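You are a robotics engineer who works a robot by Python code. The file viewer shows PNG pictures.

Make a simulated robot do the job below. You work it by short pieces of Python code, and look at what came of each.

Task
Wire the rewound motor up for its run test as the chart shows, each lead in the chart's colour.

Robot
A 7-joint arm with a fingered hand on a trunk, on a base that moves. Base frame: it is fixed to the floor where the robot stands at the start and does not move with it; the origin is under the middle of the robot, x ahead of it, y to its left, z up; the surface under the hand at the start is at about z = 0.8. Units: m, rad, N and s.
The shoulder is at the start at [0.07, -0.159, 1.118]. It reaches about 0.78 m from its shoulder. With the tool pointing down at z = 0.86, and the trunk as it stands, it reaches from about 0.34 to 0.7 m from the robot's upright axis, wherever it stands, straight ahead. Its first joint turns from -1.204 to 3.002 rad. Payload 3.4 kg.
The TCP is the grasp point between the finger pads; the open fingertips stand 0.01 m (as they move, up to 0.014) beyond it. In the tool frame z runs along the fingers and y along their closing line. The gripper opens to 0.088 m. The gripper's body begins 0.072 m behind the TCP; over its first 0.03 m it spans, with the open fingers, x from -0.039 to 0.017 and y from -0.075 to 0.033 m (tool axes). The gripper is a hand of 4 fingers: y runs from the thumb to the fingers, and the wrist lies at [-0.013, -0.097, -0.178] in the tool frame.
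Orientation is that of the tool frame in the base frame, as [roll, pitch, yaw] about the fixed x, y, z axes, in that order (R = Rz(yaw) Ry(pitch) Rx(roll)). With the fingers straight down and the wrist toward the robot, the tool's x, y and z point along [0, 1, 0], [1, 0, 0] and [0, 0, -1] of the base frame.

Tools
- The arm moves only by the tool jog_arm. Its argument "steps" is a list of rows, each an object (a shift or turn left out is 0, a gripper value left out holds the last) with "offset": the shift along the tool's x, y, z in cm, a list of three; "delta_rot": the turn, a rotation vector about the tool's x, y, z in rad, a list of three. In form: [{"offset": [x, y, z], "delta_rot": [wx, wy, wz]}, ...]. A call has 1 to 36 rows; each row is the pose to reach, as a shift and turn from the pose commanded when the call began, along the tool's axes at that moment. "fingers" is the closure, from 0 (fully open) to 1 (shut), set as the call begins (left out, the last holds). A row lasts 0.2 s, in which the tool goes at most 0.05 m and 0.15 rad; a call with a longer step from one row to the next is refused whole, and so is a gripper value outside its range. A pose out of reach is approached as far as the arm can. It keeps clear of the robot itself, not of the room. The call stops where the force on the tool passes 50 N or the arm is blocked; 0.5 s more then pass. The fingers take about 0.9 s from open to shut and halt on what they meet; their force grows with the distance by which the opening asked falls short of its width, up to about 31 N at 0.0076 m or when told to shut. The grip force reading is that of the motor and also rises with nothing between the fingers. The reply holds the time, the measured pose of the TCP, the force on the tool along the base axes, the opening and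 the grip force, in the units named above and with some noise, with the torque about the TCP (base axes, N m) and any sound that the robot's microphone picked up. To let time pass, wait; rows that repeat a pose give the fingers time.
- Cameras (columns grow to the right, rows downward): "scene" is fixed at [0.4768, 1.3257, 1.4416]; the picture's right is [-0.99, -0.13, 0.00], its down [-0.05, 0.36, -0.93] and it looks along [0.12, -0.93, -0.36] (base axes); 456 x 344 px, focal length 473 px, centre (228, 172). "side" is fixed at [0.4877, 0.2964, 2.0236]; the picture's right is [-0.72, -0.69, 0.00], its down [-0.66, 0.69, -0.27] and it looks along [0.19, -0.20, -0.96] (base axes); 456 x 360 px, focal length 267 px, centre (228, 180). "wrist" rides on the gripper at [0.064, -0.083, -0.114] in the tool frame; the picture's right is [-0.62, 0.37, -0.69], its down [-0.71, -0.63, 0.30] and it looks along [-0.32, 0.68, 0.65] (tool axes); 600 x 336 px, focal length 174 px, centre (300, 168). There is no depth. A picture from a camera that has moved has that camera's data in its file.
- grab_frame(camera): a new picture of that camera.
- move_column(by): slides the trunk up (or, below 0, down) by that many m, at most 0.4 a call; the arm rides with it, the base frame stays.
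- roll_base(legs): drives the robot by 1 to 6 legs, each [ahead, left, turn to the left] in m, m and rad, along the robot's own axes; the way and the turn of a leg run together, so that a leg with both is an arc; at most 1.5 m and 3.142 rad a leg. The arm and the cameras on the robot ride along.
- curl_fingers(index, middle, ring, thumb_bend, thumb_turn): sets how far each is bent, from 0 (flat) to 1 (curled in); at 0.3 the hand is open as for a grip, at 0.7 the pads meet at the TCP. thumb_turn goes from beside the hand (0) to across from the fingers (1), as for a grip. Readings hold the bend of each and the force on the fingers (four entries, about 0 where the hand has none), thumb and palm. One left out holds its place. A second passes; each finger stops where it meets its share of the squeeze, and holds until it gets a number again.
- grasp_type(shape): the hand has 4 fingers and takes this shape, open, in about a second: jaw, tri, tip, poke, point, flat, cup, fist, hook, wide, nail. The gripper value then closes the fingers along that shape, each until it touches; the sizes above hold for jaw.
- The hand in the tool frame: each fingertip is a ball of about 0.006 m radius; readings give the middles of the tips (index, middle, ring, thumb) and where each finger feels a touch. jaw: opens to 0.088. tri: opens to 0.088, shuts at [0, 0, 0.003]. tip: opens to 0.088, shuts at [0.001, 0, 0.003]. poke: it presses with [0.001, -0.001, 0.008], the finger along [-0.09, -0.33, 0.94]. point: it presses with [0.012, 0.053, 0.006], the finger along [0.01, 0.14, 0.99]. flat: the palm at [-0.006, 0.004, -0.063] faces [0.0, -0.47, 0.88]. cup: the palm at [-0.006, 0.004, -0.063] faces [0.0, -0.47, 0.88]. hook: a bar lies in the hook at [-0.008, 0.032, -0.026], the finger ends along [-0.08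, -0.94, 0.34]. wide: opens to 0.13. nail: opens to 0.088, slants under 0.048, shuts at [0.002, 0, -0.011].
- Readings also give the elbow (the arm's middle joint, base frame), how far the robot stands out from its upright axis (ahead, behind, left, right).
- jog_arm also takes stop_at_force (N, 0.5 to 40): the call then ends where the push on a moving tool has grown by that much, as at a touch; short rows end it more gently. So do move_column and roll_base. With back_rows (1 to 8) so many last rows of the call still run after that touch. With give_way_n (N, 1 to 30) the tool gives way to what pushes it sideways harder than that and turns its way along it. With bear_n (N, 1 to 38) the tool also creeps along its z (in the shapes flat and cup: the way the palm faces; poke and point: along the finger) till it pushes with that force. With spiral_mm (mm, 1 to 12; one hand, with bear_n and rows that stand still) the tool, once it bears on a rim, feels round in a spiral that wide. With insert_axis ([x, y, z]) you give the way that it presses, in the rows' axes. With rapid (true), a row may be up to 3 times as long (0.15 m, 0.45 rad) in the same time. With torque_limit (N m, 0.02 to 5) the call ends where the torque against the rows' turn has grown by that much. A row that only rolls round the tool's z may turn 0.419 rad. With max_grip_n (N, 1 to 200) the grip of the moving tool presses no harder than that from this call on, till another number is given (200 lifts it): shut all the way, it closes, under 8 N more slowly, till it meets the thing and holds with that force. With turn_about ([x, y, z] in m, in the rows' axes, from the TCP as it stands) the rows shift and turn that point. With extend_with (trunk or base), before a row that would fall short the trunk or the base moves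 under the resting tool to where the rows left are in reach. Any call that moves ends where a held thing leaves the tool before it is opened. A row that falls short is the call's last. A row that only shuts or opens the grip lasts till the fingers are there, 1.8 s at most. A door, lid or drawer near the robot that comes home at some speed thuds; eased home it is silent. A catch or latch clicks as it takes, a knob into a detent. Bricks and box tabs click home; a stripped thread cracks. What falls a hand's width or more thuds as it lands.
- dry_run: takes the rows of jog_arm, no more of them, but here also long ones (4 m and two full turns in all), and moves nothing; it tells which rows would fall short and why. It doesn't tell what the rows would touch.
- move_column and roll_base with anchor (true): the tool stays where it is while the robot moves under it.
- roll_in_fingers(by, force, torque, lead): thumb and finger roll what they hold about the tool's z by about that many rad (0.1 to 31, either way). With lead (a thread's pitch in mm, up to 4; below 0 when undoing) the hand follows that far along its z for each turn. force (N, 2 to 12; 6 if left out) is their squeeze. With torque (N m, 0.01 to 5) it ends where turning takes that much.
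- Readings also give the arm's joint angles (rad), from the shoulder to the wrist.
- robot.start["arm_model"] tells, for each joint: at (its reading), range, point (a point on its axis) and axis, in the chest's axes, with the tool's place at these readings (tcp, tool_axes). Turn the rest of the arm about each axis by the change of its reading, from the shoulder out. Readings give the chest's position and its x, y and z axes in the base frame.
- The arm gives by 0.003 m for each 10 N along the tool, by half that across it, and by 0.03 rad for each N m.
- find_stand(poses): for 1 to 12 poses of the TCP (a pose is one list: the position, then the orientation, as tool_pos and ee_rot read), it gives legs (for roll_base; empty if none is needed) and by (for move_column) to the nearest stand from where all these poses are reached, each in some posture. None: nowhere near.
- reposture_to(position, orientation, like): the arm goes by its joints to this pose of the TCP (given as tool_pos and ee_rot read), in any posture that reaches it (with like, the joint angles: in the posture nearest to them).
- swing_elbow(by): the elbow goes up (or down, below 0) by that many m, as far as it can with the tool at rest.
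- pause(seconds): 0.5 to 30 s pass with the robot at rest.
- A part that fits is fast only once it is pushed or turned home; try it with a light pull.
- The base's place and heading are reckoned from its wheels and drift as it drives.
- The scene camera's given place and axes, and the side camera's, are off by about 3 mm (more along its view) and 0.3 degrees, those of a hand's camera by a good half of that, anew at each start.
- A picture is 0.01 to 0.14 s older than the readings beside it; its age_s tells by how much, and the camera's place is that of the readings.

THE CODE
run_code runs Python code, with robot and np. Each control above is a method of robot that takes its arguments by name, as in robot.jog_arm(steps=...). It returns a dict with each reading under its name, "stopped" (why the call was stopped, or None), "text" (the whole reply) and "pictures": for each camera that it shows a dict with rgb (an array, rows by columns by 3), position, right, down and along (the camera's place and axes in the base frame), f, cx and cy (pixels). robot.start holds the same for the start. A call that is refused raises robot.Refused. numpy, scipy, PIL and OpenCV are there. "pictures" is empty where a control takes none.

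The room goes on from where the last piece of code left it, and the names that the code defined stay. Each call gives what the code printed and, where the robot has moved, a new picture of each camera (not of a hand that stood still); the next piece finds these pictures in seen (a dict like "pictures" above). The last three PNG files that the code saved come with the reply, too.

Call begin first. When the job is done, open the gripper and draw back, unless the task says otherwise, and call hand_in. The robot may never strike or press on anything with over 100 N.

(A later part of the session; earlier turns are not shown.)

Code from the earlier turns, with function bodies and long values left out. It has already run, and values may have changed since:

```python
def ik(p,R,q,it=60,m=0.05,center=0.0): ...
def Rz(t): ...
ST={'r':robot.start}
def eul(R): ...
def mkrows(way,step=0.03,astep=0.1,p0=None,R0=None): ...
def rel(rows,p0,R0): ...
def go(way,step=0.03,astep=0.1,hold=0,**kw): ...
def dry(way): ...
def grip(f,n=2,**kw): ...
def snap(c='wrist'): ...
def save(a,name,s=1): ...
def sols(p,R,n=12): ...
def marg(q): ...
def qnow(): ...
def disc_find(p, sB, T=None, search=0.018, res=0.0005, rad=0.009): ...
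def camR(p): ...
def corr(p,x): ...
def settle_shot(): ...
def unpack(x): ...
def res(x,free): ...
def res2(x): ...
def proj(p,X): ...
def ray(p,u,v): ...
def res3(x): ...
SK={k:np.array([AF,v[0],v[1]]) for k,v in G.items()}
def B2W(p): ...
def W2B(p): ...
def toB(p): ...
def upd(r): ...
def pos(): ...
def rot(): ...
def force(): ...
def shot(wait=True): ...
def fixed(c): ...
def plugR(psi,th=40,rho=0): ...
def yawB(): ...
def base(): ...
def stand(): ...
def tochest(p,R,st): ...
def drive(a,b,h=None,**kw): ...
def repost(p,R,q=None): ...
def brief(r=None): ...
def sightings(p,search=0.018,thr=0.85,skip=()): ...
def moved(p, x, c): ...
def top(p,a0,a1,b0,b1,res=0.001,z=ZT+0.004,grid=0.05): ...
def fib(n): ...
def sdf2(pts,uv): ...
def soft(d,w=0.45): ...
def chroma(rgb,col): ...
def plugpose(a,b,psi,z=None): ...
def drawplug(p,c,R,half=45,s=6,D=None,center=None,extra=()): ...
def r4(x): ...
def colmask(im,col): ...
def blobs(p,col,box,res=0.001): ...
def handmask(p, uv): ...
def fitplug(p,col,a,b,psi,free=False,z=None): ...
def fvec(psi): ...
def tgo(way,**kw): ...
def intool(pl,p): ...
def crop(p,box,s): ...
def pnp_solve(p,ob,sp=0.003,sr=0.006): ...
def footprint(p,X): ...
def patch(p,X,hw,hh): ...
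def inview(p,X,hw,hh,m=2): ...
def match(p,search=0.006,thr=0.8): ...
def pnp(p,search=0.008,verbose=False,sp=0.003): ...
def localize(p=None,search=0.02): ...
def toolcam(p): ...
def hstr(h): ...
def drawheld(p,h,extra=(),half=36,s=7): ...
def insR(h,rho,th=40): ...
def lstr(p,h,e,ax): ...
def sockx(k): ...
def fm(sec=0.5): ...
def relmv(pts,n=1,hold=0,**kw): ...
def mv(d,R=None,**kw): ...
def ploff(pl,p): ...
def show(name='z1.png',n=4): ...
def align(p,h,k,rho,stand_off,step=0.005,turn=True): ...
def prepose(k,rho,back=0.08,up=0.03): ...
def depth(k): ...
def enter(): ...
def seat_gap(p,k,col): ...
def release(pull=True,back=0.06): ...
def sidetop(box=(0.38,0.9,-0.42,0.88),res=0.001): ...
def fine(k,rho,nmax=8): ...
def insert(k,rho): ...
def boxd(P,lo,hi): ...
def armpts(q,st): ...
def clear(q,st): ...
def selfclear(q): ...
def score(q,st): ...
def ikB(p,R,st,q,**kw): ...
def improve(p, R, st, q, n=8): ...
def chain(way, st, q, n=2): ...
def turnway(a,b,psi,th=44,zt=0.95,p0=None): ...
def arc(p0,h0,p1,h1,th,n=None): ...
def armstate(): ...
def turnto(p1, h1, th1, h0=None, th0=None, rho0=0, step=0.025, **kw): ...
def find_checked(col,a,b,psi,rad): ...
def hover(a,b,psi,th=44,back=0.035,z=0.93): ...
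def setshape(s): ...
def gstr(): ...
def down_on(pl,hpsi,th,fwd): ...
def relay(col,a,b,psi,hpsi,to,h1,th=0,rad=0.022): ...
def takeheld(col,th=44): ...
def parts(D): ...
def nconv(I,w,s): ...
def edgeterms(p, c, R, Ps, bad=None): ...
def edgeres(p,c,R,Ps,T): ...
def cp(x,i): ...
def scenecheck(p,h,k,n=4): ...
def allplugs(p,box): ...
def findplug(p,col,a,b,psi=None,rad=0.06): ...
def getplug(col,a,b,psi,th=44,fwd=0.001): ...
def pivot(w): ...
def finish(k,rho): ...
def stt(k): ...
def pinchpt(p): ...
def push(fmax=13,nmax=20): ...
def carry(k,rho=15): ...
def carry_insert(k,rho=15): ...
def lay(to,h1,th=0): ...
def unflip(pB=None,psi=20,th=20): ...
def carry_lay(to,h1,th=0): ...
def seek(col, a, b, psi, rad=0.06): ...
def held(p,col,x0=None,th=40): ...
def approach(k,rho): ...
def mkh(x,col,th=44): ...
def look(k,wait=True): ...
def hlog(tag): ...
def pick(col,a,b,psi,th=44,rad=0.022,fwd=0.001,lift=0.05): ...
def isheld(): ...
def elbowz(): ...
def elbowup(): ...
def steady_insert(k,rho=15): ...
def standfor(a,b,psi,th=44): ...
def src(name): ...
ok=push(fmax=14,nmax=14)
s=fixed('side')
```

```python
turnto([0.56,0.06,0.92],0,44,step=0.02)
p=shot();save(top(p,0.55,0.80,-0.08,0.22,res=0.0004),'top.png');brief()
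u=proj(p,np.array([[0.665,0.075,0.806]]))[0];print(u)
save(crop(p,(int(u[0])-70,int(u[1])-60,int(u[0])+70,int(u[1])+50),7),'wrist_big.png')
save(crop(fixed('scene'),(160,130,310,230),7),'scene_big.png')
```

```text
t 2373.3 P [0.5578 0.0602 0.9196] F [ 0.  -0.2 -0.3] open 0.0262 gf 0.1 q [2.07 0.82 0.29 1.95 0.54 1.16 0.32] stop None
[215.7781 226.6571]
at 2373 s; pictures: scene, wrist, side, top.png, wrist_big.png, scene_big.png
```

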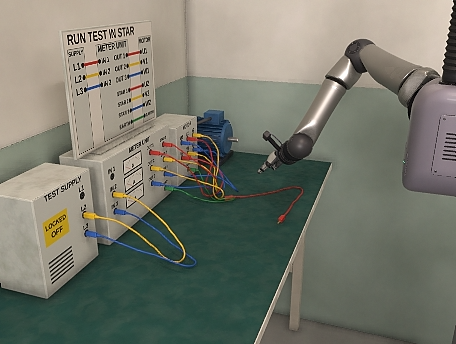

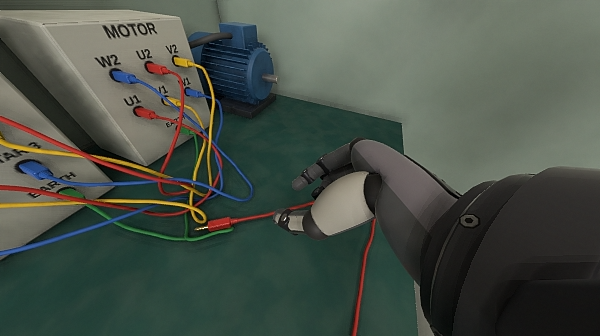

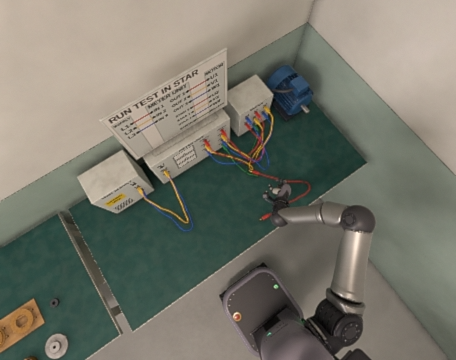

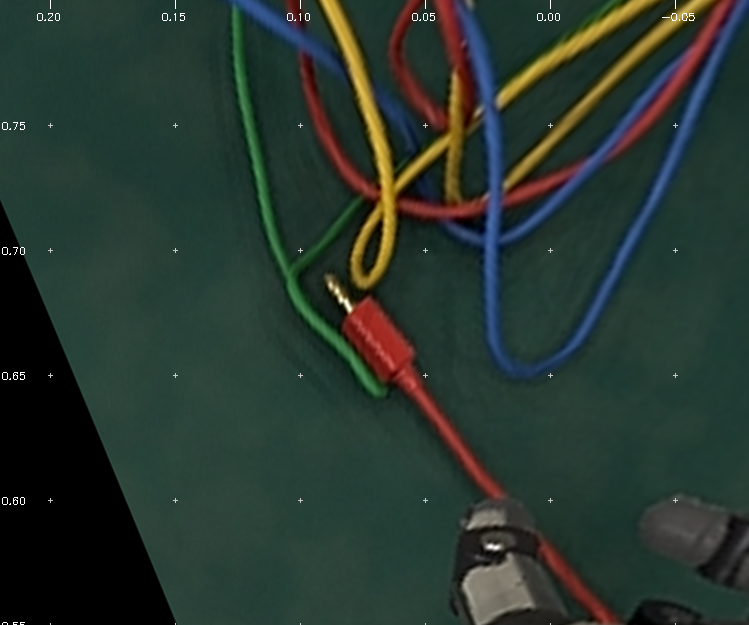

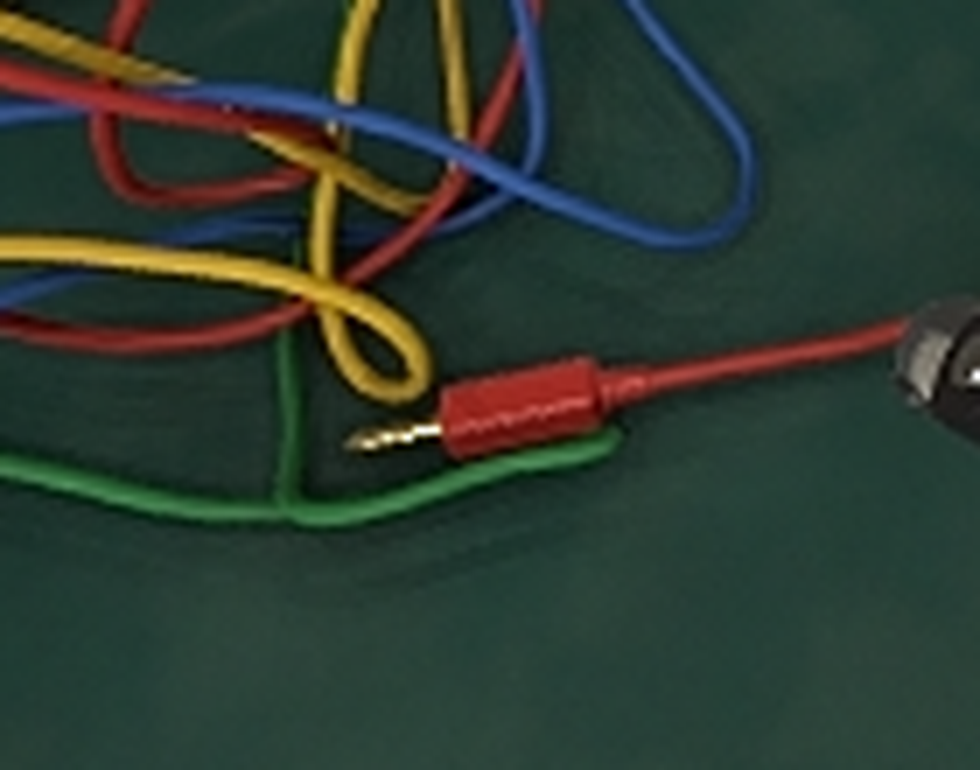

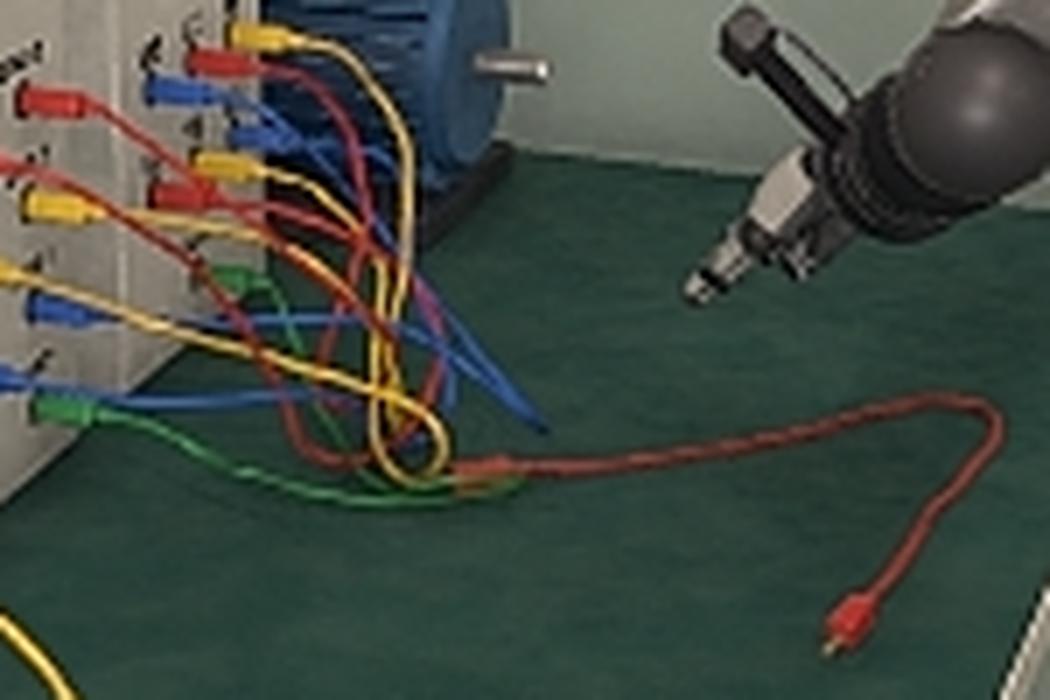

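```python
mv([-0.03,0.03,0.05]);standfor(0.468,0.155,85)
nx=seek('r',0.466,0.155,85,rad=0.04);print(nx);brief()
getplug('r',*nx);brief();show()
```

```text
base [-0.05   0.252  0.731] None
localize: only 3
seek [0.466 0.155] 85 rms 0.11
(np.float64(0.46569935883569674), np.float64(0.15480496800567767), np.float64(85.187390287812))
t 2384.1 P [0.457  0.0901 0.8547] F [ 0.  -0.  -0.2] open 0.0262 gf 0.1 q [ 1.2   1.2   1.27  1.73 -0.9  -0.    0.06] stop None
plug r [0.466  0.1528] 84.9 rms 0.11
down: off mm [2.1 0.1 2.3] dyaw 0.4 F [0.2 0.5 0.3] clear 0.027 self 0.221 marg 0.89
scissor [np.float64(1.1), np.float64(0.5), np.float64(2.7), np.float64(9.5)]
held mm [-1.8 -0.6  3.3] yaw/pitch/roll [12.4 21.  -1.2] rms 0.21 open 0.0085 ff [11.8, 0.0, 11.7] idx [6.2 9.  3.2] thumb [-3.3 -8.8  0.9]
t 2399.9 P [0.4654 0.1546 0.8609] F [-0.2 -0.1  0.1] open 0.0085 gf 13.5 q [ 1.53  0.97  0.86  1.78 -0.62  0.23  0.01] stop None
   ! touch: [[0.0033, 0.0051, 0.0031], -, -, [-0.0011, -0.004, 0.0017]]
at 2400 s; pictures: scene, wrist, side, z1.png
```

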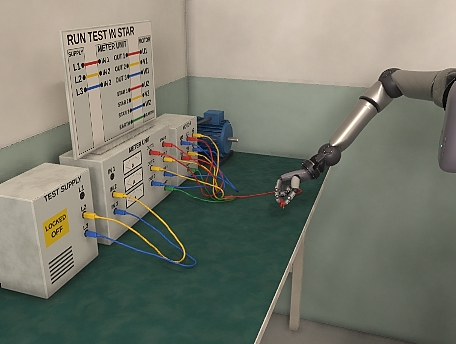

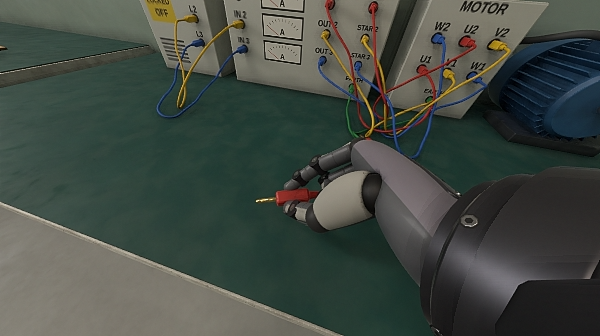

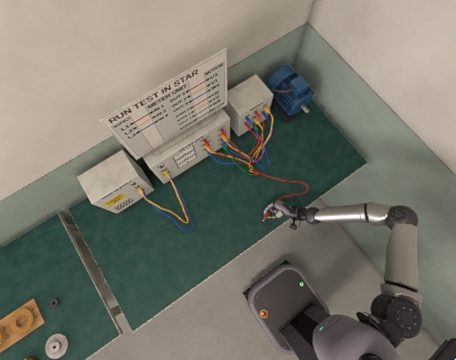

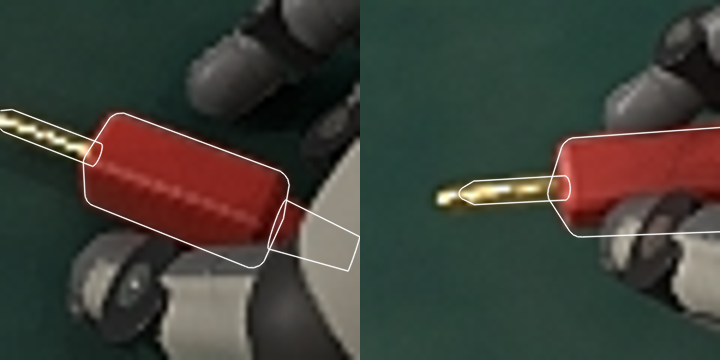

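```python
relmv([[0.01,0,-0.035]],5)
r=relmv([[0,0,-0.02]],13,stop_at_force=1.5);print(pos(),r['stopped'],gstr())
grip(0.7,3);relmv([[0,0,0.01],[0,-0.02,0.06]],3)
p=shot();print(blobs(p,'r',(0.42,0.55,0.08,0.25)));save(top(p,0.39,0.62,0.0,0.3,res=0.0006),'top.png');brief()
```

```text
[0.4786 0.1526 0.8119] stopped in row 12: the force on the tool changed by as much as was asked; the commanded pose now lies on the row's line, as far along as the tool got open 0.0076 ff [17.2, 0.1, 17.8] idx [2.4 9.4 3. ] thumb [-3.1 -8.1  2.6]
[(np.float64(0.4774360902255635), np.float64(0.15689473684210528), np.float64(72.96464120772858))]
t 2408.0 P [0.4765 0.1312 0.8718] F [-0.3  0.1 -0.2] open 0.0274 gf 0.0 q [ 1.53  1.03  0.9   1.75 -0.69  0.14  0.05] stop None
at 2408 s; pictures: scene, wrist, side, top.png
```

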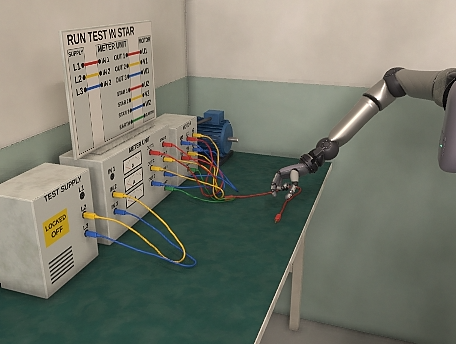

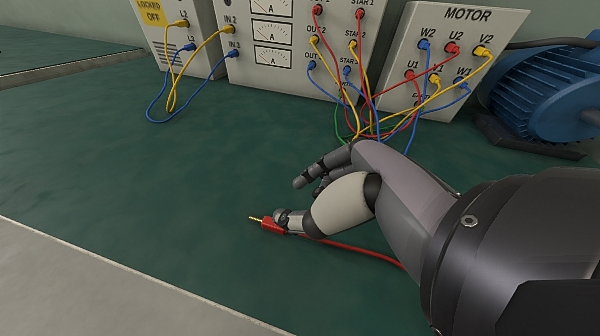

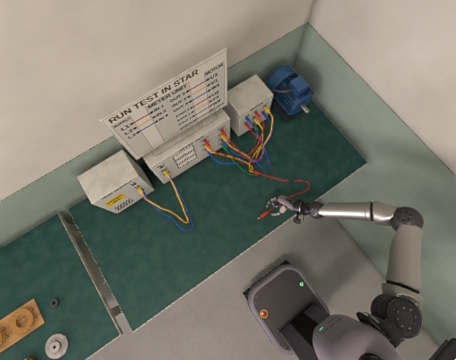

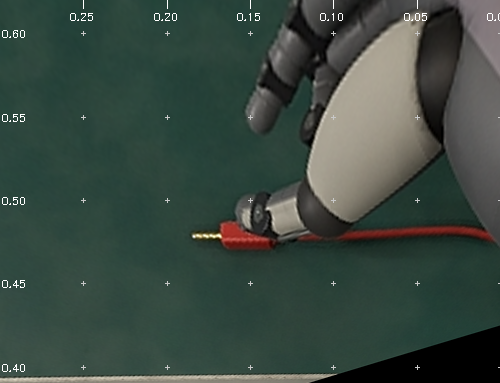

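```python
mv([0,0,0.04]);setshape('tri');hover(0.479,0.152,89,0,back=0.025)
pl=find_checked('r',0.479,0.152,89,0.022);down_on(pl,pl['psi'],0,0.0);ST['h']=pl['psi']
r=grip(1.0,4,max_grip_n=7);r=relmv([[0,0,0.01],[0,0,0.06]],3);print(isheld(),gstr())
if isheld():
    turnto([0.49,0.27,0.98],90,0,step=0.02);print(isheld(),gstr())
    drive(-0.03,0.46);print(isheld(),gstr())
brief();show()
s=fixed('side');save(top(s,0.36,0.9,-0.2,0.8,res=0.001),'top_side.png')
```

```text
plug r [0.4784 0.1523] 89.9 rms 0.12
down: off mm [-0.8  0.   0.7] dyaw -0.2 F [ 0.4 -0.4  0.5] clear 0.067 self 0.153 marg 0.31
True open 0.0062 ff [4.1, 3.1, 7.3] idx [8.  8.2 4.2] thumb [  0.4 -11.4   2.9]
True open 0.0058 ff [4.8, 2.8, 7.6] idx [8.  8.2 4.2] thumb [  0.4 -11.4   2.9]
base [-0.024  0.462  0.961] None
True open 0.0071 ff [4.9, 2.7, 7.6] idx [8.  8.2 4.2] thumb [ -0.2 -10.3   1.5]
t 2431.9 P [0.5094 0.4847 0.9805] F [0.8 0.  0. ] open 0.0071 gf 7.2 q [ 2.32 -0.03  0.49  1.79  1.37  0.5  -1.24] stop None
   ! touch: [[0.0071, 0.004, 0.0042], [-0.0081, 0.006, 0.0027], -, [0.0004, -0.0062, 0.0017]]
at 2432 s; pictures: scene, wrist, side, z1.png, top_side.png
```

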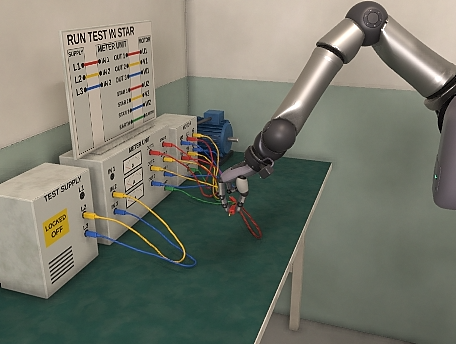

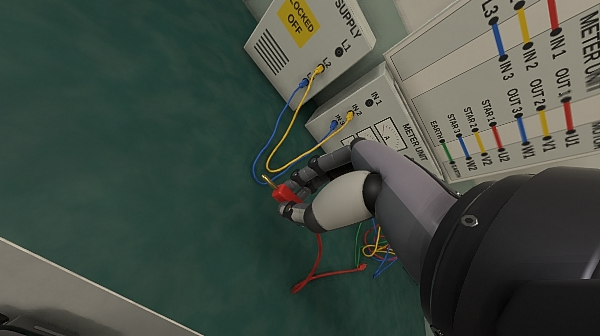

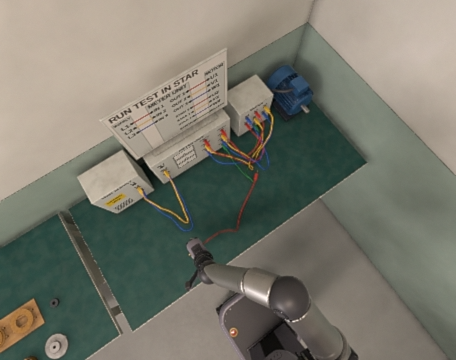

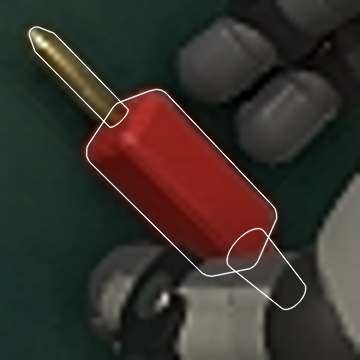

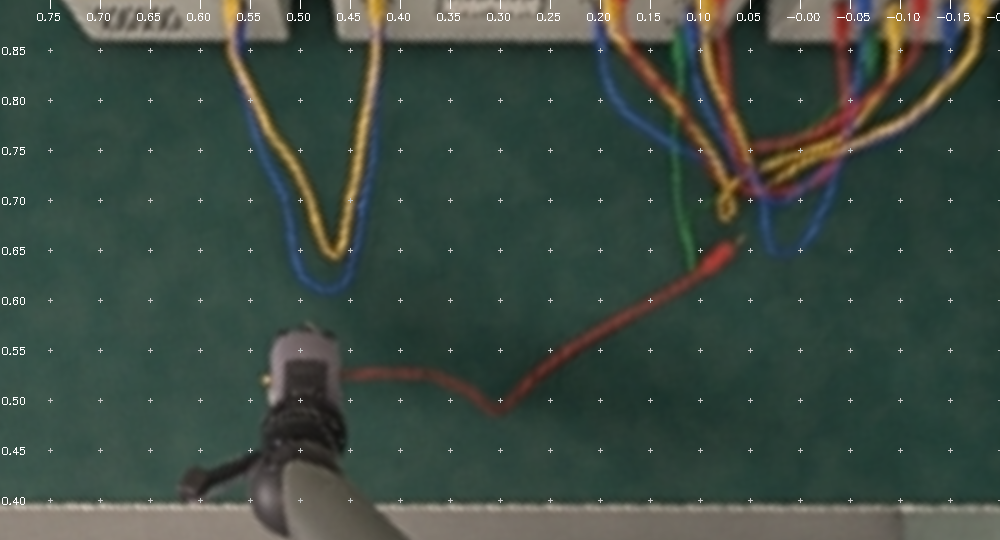

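```python
turnto([0.48,0.53,0.90],95,0,step=0.012);print(isheld(),gstr())
drive(-0.02,0.68);print(isheld(),gstr())
brief()
s=fixed('side');save(top(s,0.36,0.9,-0.1,0.9,res=0.001),'top_side.png')
```

```text
True open 0.0066 ff [5.1, 2.3, 7.3] idx [8.  8.2 4.2] thumb [  0.7 -10.7   1.5]
base [-0.023  0.685  0.789] None
True open 0.0061 ff [4.5, 2.7, 7.3] idx [8.  8.2 4.2] thumb [  0.2 -11.6   2.9]
t 2435.9 P [0.4845 0.7534 0.8992] F [-0.5 -0.2  0.6] open 0.0061 gf 7.0 q [ 2.09 -0.15  0.52  1.74  1.04  0.58 -0.93] stop None
   ! touch: [[0.0065, 0.0035, 0.0043], [-0.0079, 0.0052, 0.003], -, [0.0014, -0.0068, 0.003]]
at 2436 s; pictures: scene, wrist, side, top_side.png
```

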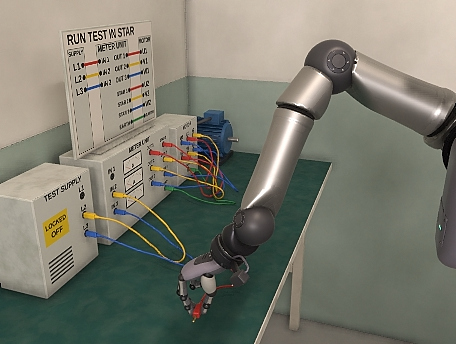

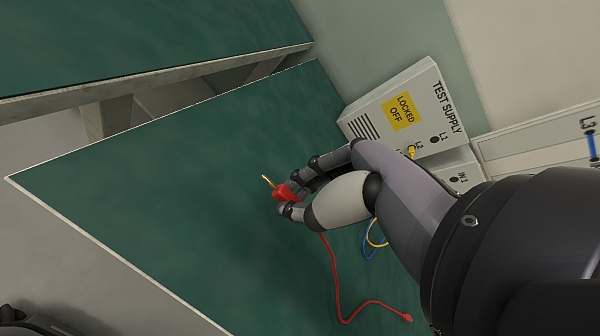

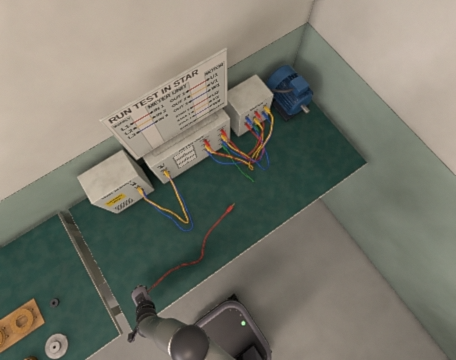

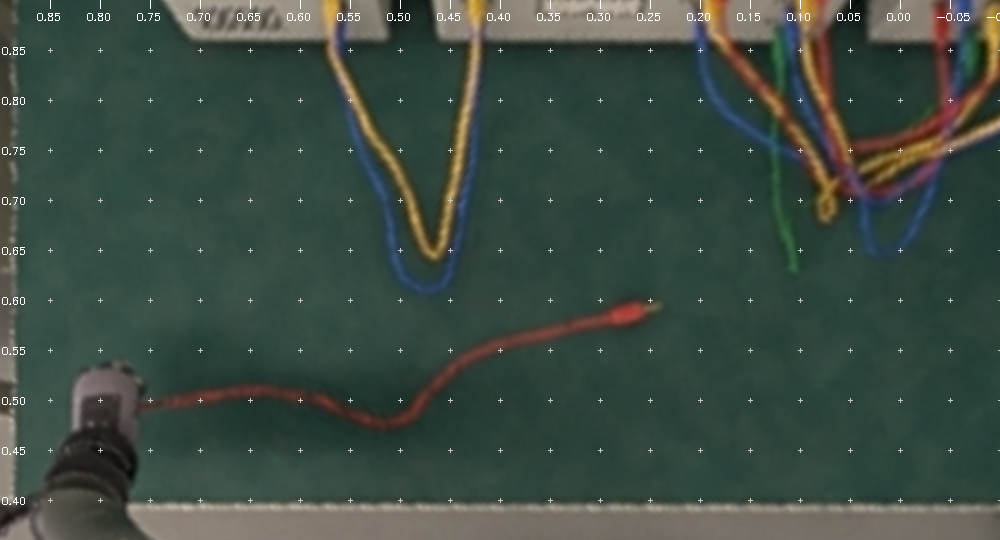

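```python
turnto([0.53,0.71,0.88],75,0,step=0.015);drive(0.05,0.68)
turnto([0.62,0.67,0.87],40,0,step=0.015);lay((0.62,0.67),40);brief()
mv([0,0,0.07]);turnto([0.58,0.55,0.99],0,0);drive(0.10,0.50);localize()
s=fixed('side');save(top(s,0.36,0.9,-0.1,0.9,res=0.001),'top_side.png')
s=fixed('scene');save(top(s,0.36,0.9,-0.1,0.9,res=0.001),'top_scene.png')
```

```text
base [0.057 0.68  1.075] None
laid z 0.8106 stop True
t 2448.7 P [0.6191 0.6698 0.8816] F [-0.5  0.3  0.1] open 0.0249 gf 0.1 q [ 1.87 -0.14  0.52  1.3   1.67  1.03 -0.89] stop None
base [0.102 0.499 0.731] None
localize: only 3
at 2455 s; pictures: scene, wrist, side, top_side.png, top_scene.png
```

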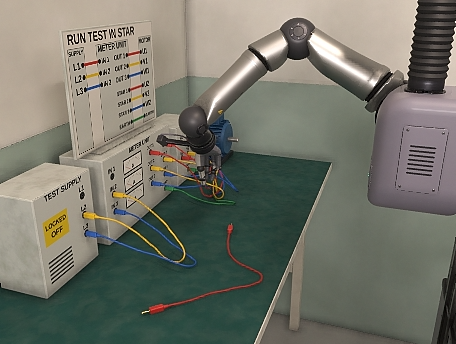

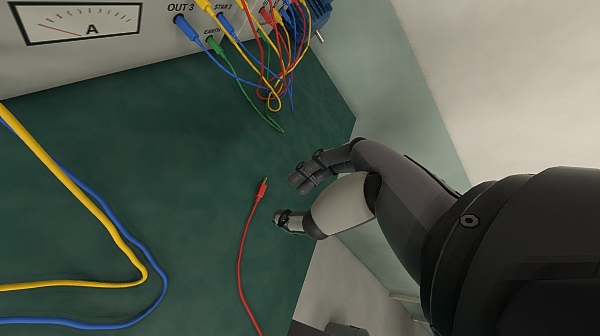

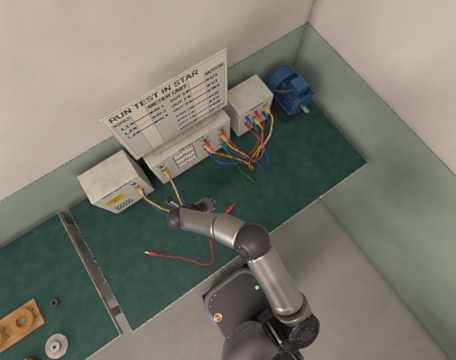

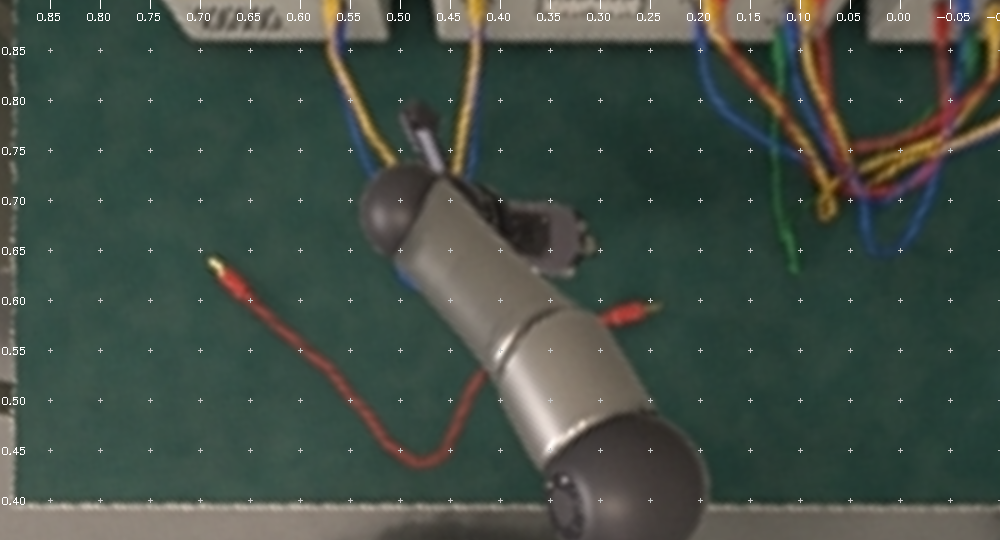

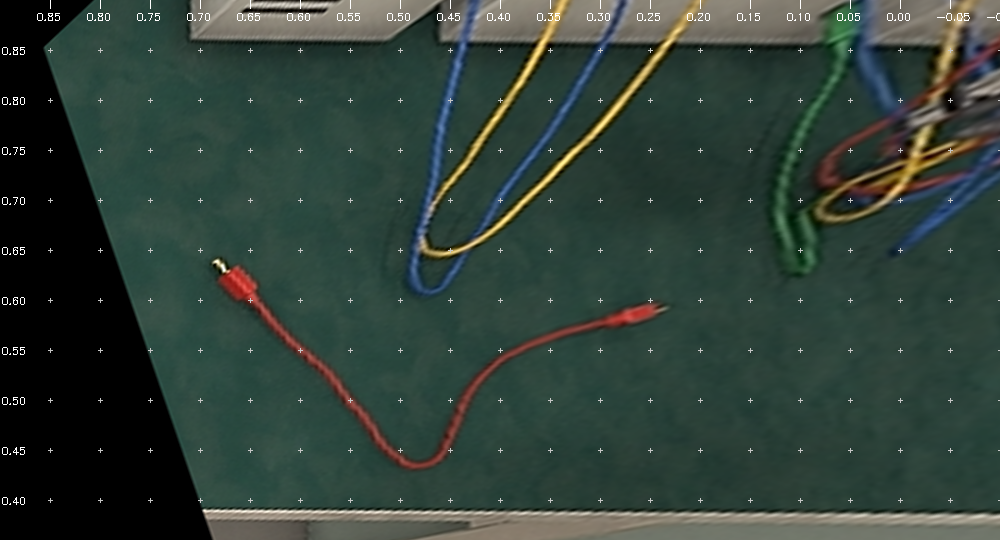

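```python
nx=relay('r',0.587,0.273,-78,-78,(0.66,0.32),-20,rad=0.03);brief()
setshape('tip');hover(*nx,44,back=0.065);localize();print(armstate())
nx=seek('r',*nx,rad=0.05);print(nx);brief();show()
```

```text
plug r [0.5928 0.2736] -75.2 rms 0.14
down: off mm [0.5 0.1 1. ] dyaw 1.1 F [0.3 0.2 0.4] clear 0.068 self 0.177 marg 0.41
laid z 0.8093 stop True
t 2484.1 P [0.6585 0.3199 0.8792] F [0.1 0.3 0.1] open 0.0258 gf 0.1 q [ 1.72  0.12  0.5   0.96  2.03  1.42 -0.59] stop None
localize: only 3
clear 0.074 self 0.150 marg 0.21
seek [0.661 0.322] -23 rms 0.11
(np.float64(0.6610031420225643), np.float64(0.3216272253197502), np.float64(-23.1460466634612))
t 2490.6 P [0.6008 0.3411 0.8547] F [0.1 0.3 0.4] open 0.0242 gf 0.0 q [ 1.84 -0.19  0.26  1.65  1.56  1.14  0.77] stop None
at 2491 s; pictures: scene, wrist, side, z1.png
```

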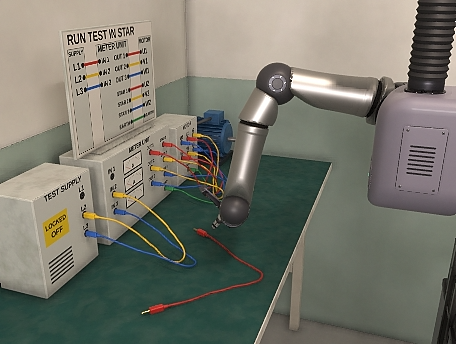

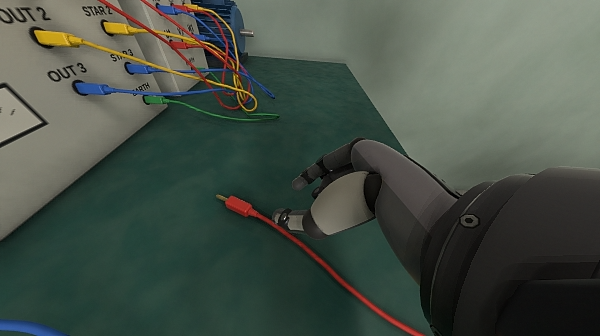

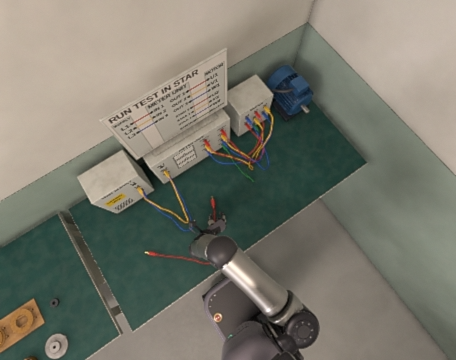

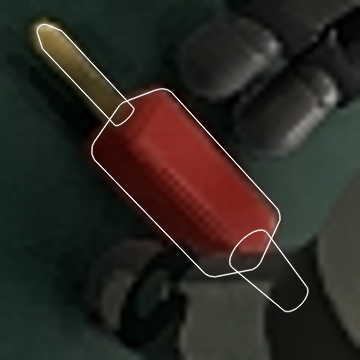

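```python
t=src('pick')[1].replace("ST['h']=pl['psi']\n","ST['h']=pl['psi']\n    for i in range(2):\n        p=shot();q=fitplug(p,col,*pl['c'][:2],pl['psi']);d,dy=ploff(q,p)\n        if d[2]<0.0017 or force()[2]>1.2: break\n        relmv([[0,0,-0.0015]],3,stop_at_force=1.5);print('lowered from',(d*1000).round(1),force().round(1))\n")
open('lib32.py','w').write(t+'\n');exec(t)
drive(0.10,0.56);elbowup()
nx=seek('r',*nx,rad=0.05);print(armstate())
getplug('r',*nx);brief();show()
```

```text
base [0.096 0.558 0.961] None
seek [0.66  0.322] -23 rms 0.12
clear 0.073 self 0.156 marg 0.33
plug r [0.6607 0.3224] -23.5 rms 0.11
down: off mm [ 0.8 -0.8  1.4] dyaw -0.0 F [ 0.1 -0.2  1. ] clear 0.028 self 0.164 marg 0.38
lowered from [-0.3 -0.2  3.1] [-0.6 -0.3  0.6]
lowered from [-0.1 -0.6  2.2] [ 0.9 -0.4  0. ]
scissor [np.float64(1.7), np.float64(0.1), np.float64(2.1), np.float64(-0.5)]
held mm [1.5 0.6 1.6] yaw/pitch/roll [ 1.6 -4.1 -1. ] rms 0.11 open 0.0073 ff [14.0, 0.0, 13.9] idx [1.4 7.7 2.3] thumb [  1.9 -11.    2.2]
t 2516.4 P [0.6603 0.3208 0.8596] F [0.2 0.  0.3] open 0.0073 gf 14.2 q [1.8  0.   0.17 1.44 1.51 1.07 0.56] stop None
   ! touch: [[0.0025, 0.005, 0.0026], -, -, [0.0019, -0.0075, 0.0021]]
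at 2516 s; pictures: scene, wrist, side, z1.png
```

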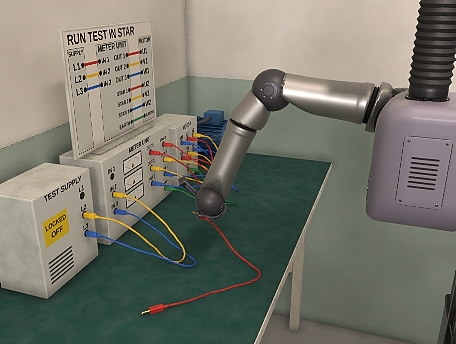

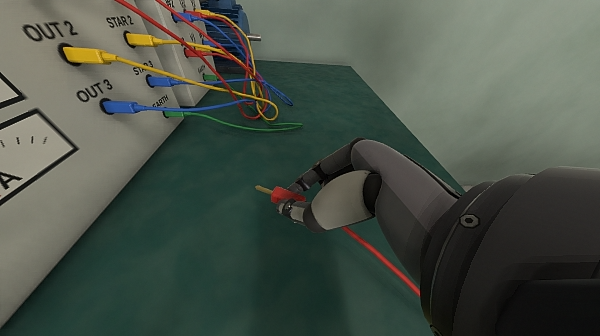

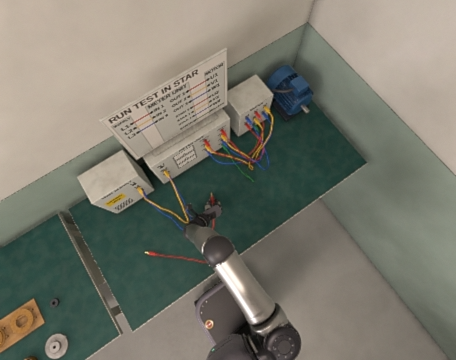

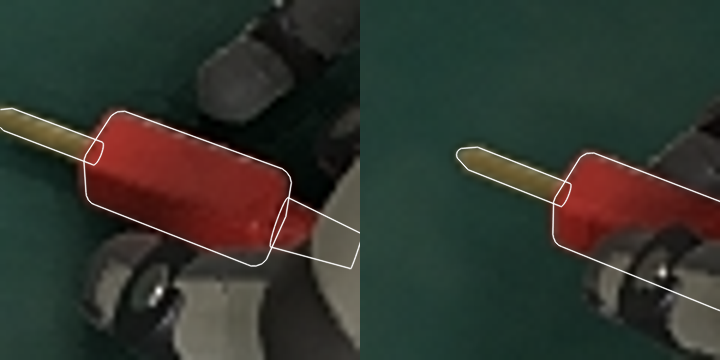

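```python
turnto([0.62,0.33,0.98],-5,44,step=0.015);hlog('a')
turnto([0.62,0.34,1.01],0,44,step=0.015)
drive(0.19,0.66);localize();hlog('b')
turnto([0.73,SK['IN1'][1]+0.015,SK['IN1'][2]+0.025],0,44,step=0.015);hlog('pre');brief();show()
```

```text
a ypr [ 1. -5. -2.] dx -0.5 rms 0.11 | base [0.19  0.663 1.362] None
localize good 11 of 12 shift mm [-2.7 -6.3 -0. ] yaw -0.86
b ypr [ 0. -5. -0.] dx -0.5 rms 0.11 | pre ypr [ 0. -5. -0.] dx -0.5 rms 0.12 | t 2525.4 P [0.7297 0.4352 1.0133] F [-0.1 -0.4 -0.6] open 0.0068 gf 13.7 q [2.41 0.04 0.11 2.06 1.15 0.86 0.56] stop None
   ! touch: [[0.0012, 0.0046, 0.0026], -, -, [0.0024, -0.0075, 0.003]]
at 2525 s; pictures: scene, wrist, side
```

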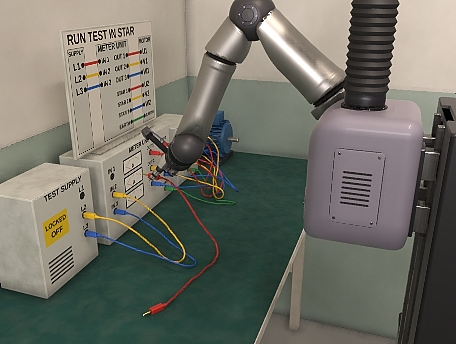

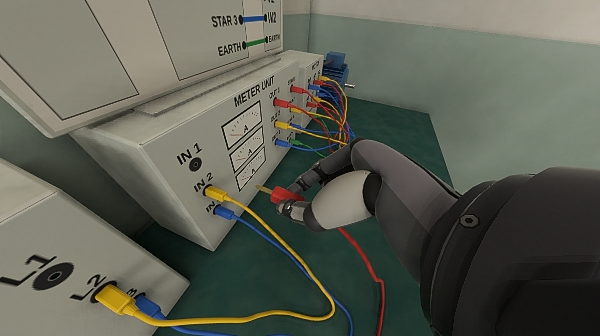

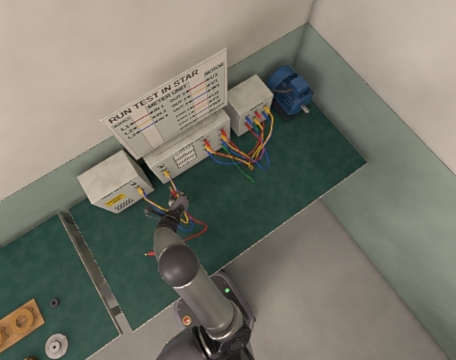

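```python
print(src('elbowup')[1]);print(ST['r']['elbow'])
upd(robot.swing_elbow(by=-0.06));print(ST['r']['elbow'],armstate());brief();hlog('c')
steady_insert('IN1',15);brief();show()
```

```text
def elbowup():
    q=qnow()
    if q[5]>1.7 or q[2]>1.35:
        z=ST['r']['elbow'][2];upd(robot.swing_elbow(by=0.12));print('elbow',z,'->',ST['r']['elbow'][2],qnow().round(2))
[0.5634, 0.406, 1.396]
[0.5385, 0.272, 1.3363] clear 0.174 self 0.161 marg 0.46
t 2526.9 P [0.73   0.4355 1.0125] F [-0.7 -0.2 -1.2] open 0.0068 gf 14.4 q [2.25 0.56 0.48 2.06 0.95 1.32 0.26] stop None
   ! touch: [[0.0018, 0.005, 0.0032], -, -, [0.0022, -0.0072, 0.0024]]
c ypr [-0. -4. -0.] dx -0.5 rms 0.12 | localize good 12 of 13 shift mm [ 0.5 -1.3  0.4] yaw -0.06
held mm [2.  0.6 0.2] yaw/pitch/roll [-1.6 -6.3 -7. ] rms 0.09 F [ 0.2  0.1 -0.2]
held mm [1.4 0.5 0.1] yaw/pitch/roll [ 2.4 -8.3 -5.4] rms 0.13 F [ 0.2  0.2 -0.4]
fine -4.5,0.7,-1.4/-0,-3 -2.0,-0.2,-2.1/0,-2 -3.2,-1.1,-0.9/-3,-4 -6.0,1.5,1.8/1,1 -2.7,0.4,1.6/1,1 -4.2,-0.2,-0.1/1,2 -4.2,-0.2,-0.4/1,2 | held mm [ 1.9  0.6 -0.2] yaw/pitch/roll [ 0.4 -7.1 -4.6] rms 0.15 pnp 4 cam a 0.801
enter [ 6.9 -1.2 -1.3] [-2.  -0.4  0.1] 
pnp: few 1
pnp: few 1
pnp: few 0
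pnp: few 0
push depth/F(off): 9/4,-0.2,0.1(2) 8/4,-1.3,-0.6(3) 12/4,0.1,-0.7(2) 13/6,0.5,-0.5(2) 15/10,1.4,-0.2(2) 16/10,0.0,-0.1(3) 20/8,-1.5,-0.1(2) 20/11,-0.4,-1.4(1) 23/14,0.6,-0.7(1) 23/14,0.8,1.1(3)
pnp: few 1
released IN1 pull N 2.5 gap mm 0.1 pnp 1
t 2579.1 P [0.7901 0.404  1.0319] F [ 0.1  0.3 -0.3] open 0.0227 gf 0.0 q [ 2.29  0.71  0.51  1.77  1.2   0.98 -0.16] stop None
at 2579 s; pictures: scene, wrist, side, z1.png
```

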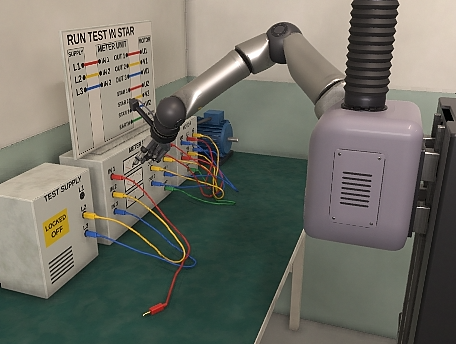

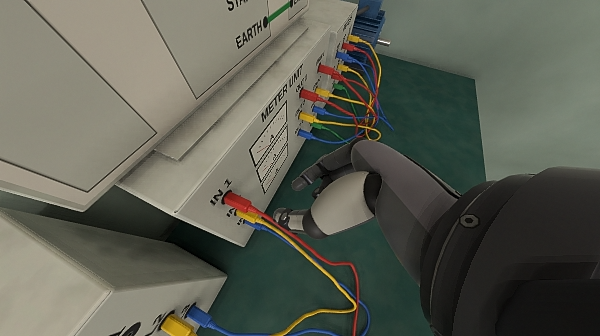

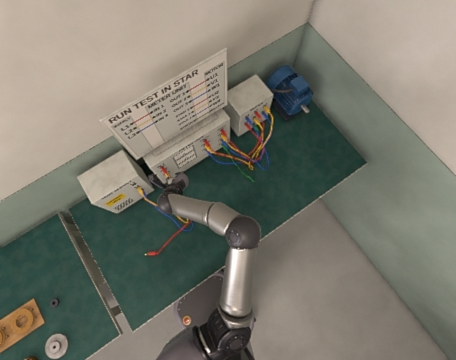

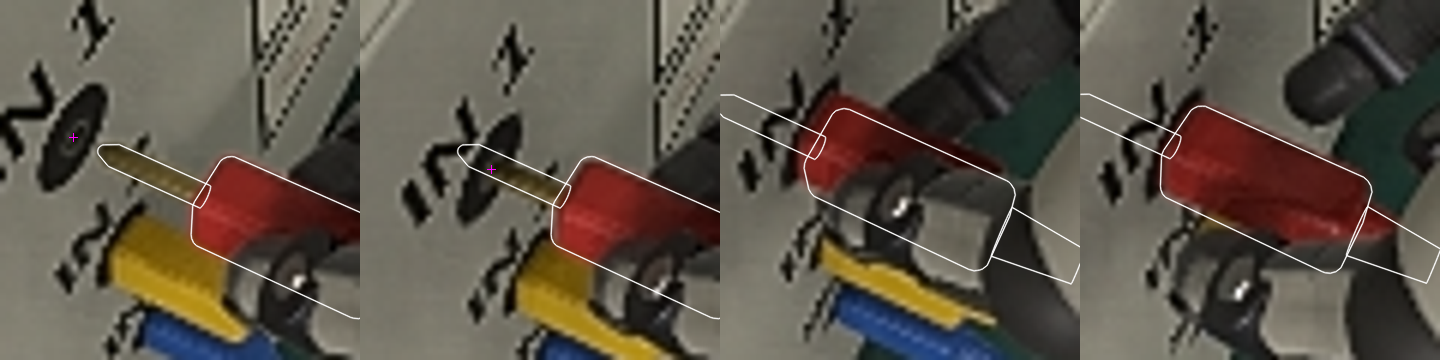

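```python
ST['h']=0;mv([-0.08,0.03,0.03]);turnto([0.62,0.55,1.03],15,44,step=0.02)
drive(0.08,0.72);localize()
s=fixed('side');save(top(s,0.38,0.9,0.3,0.92,res=0.001),'top_side.png')
s=fixed('scene');save(top(s,0.38,0.9,0.3,0.92,res=0.001),'top_scene.png')
```

```text
base [0.079 0.723 0.329] None
localize good 18 of 18 shift mm [-0.7 -0.1  1.2] yaw -0.09
at 2585 s; pictures: scene, wrist, side, top_side.png, top_scene.png
```

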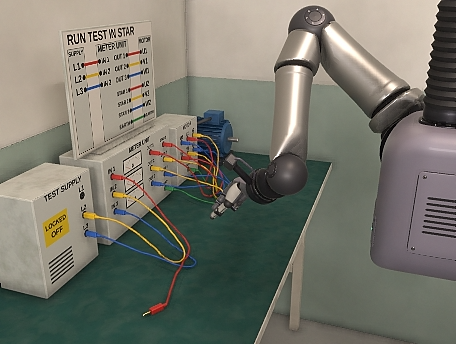

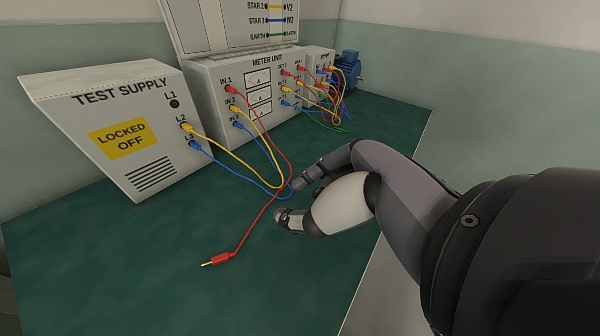

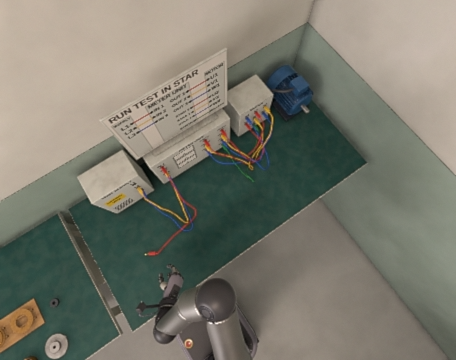

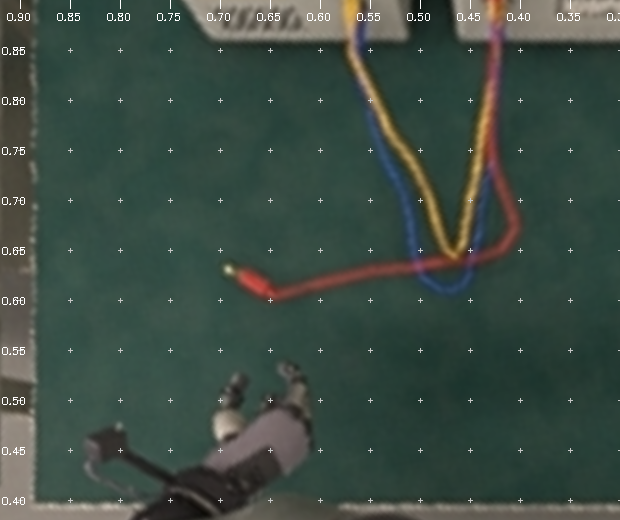

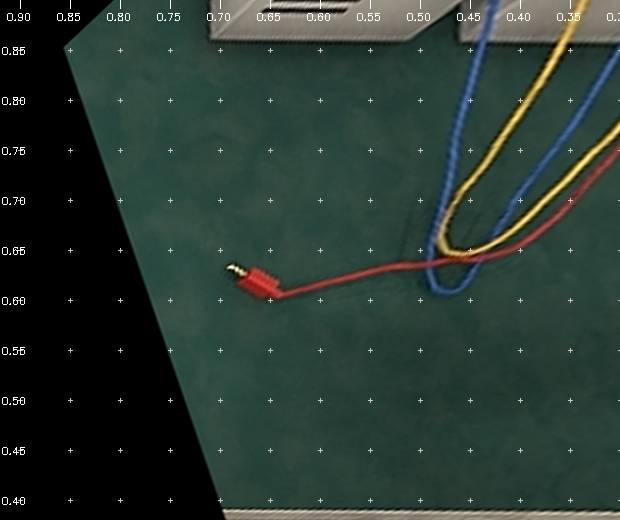

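```python
nx=seek('r',0.62,0.667,58,rad=0.04);print(nx,armstate())
getplug('r',*nx);brief();show()
```

```text
seek [0.618 0.663] 59 rms 0.11
(np.float64(0.617793261406212), np.float64(0.6628847978354179), np.float64(59.10183127229763)) clear 0.071 self 0.190 marg 0.56
plug r [0.619  0.6654] 59.1 rms 0.11
down: off mm [ 1.7 -1.4  2.4] dyaw 0.6 F [ 0.1 -0.1 -0. ] clear 0.028 self 0.186 marg 0.74
lowered from [ 1.7 -1.4  2.4] [0.9 0.2 1.3]
scissor [np.float64(0.7), np.float64(-0.3), np.float64(-0.3), np.float64(2.5)]
held mm [-0.1  0.5 -1.3] yaw/pitch/roll [ 2.9  3.6 -2.5] rms 0.17 open 0.0000 ff [16.2, 0.1, 16.2] idx [1.3 7.8 5.3] thumb [ -1.2 -11.    2.7]
t 2607.0 P [0.6196 0.6625 0.8601] F [-0.3  0.2 -0.3] open 0.0 gf 14.3 q [ 1.8   0.38  0.42  1.84 -0.08  0.86  0.39] stop None
   ! touch: [[0.0005, 0.0046, 0.0037], -, -, [-0.0001, -0.0065, 0.0031]]
at 2607 s; pictures: scene, wrist, side, z1.png
```

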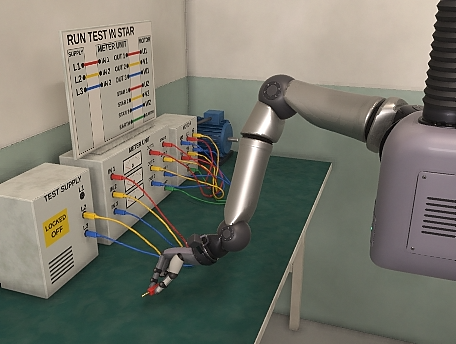

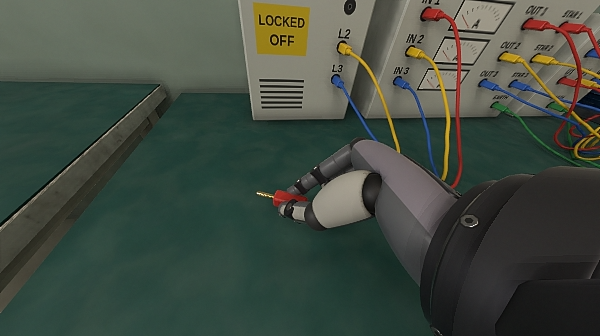

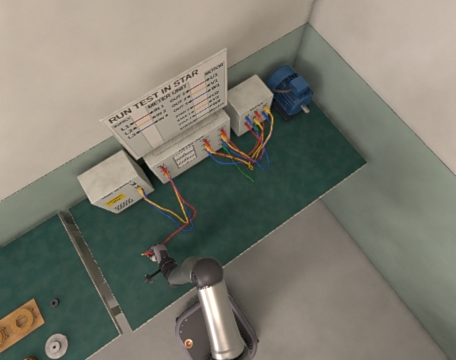

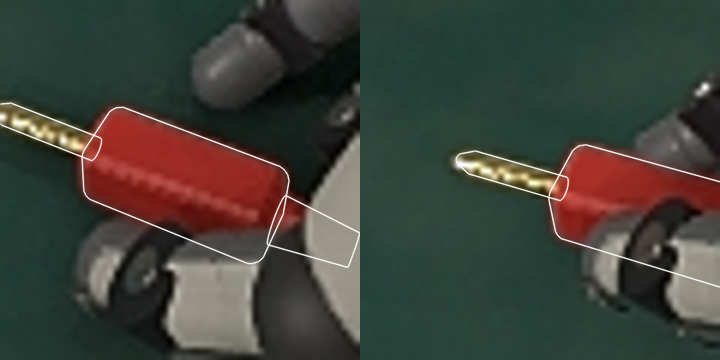

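```python
turnto([0.56,0.60,0.90],35,44,step=0.015);hlog('a')
turnto([0.55,0.56,0.99],10,44,step=0.015);hlog('b')
turnto([0.56,0.56,1.02],0,44,step=0.015)
drive(0.19,0.72);localize()
turnto([0.73,SK['L1'][1]+0.015,SK['L1'][2]+0.025],0,44,step=0.015);hlog('pre');brief();show();print(ST['r']['elbow'],gstr())
```

```text
a ypr [ 5.  1. -6.] dx 2.5 rms 0.14 | b ypr [ 3.  3. -1.] dx 3.0 rms 0.16 | base [0.191 0.719 0.123] None
localize good 13 of 13 shift mm [-2.1 -0.2  0.9] yaw 0.01
pre ypr [  7.  -2. -13.] dx 0.4 rms 0.12 | t 2617.2 P [0.7278 0.566  1.0104] F [ 0.1 -0.3  0.2] open 0.0 gf 14.1 q [2.11 0.42 0.7  1.99 1.06 1.48 0.3 ] stop None
   ! touch: [[0.001, 0.0041, 0.0029], -, -, [0.0002, -0.0071, 0.0039]]
[0.5879, 0.3624, 1.3233] open 0.0000 ff [16.4, 0.1, 16.3] idx [0.7 7.1 5.2] thumb [  0.3 -11.3   2.5]
at 2617 s; pictures: scene, wrist, side
```

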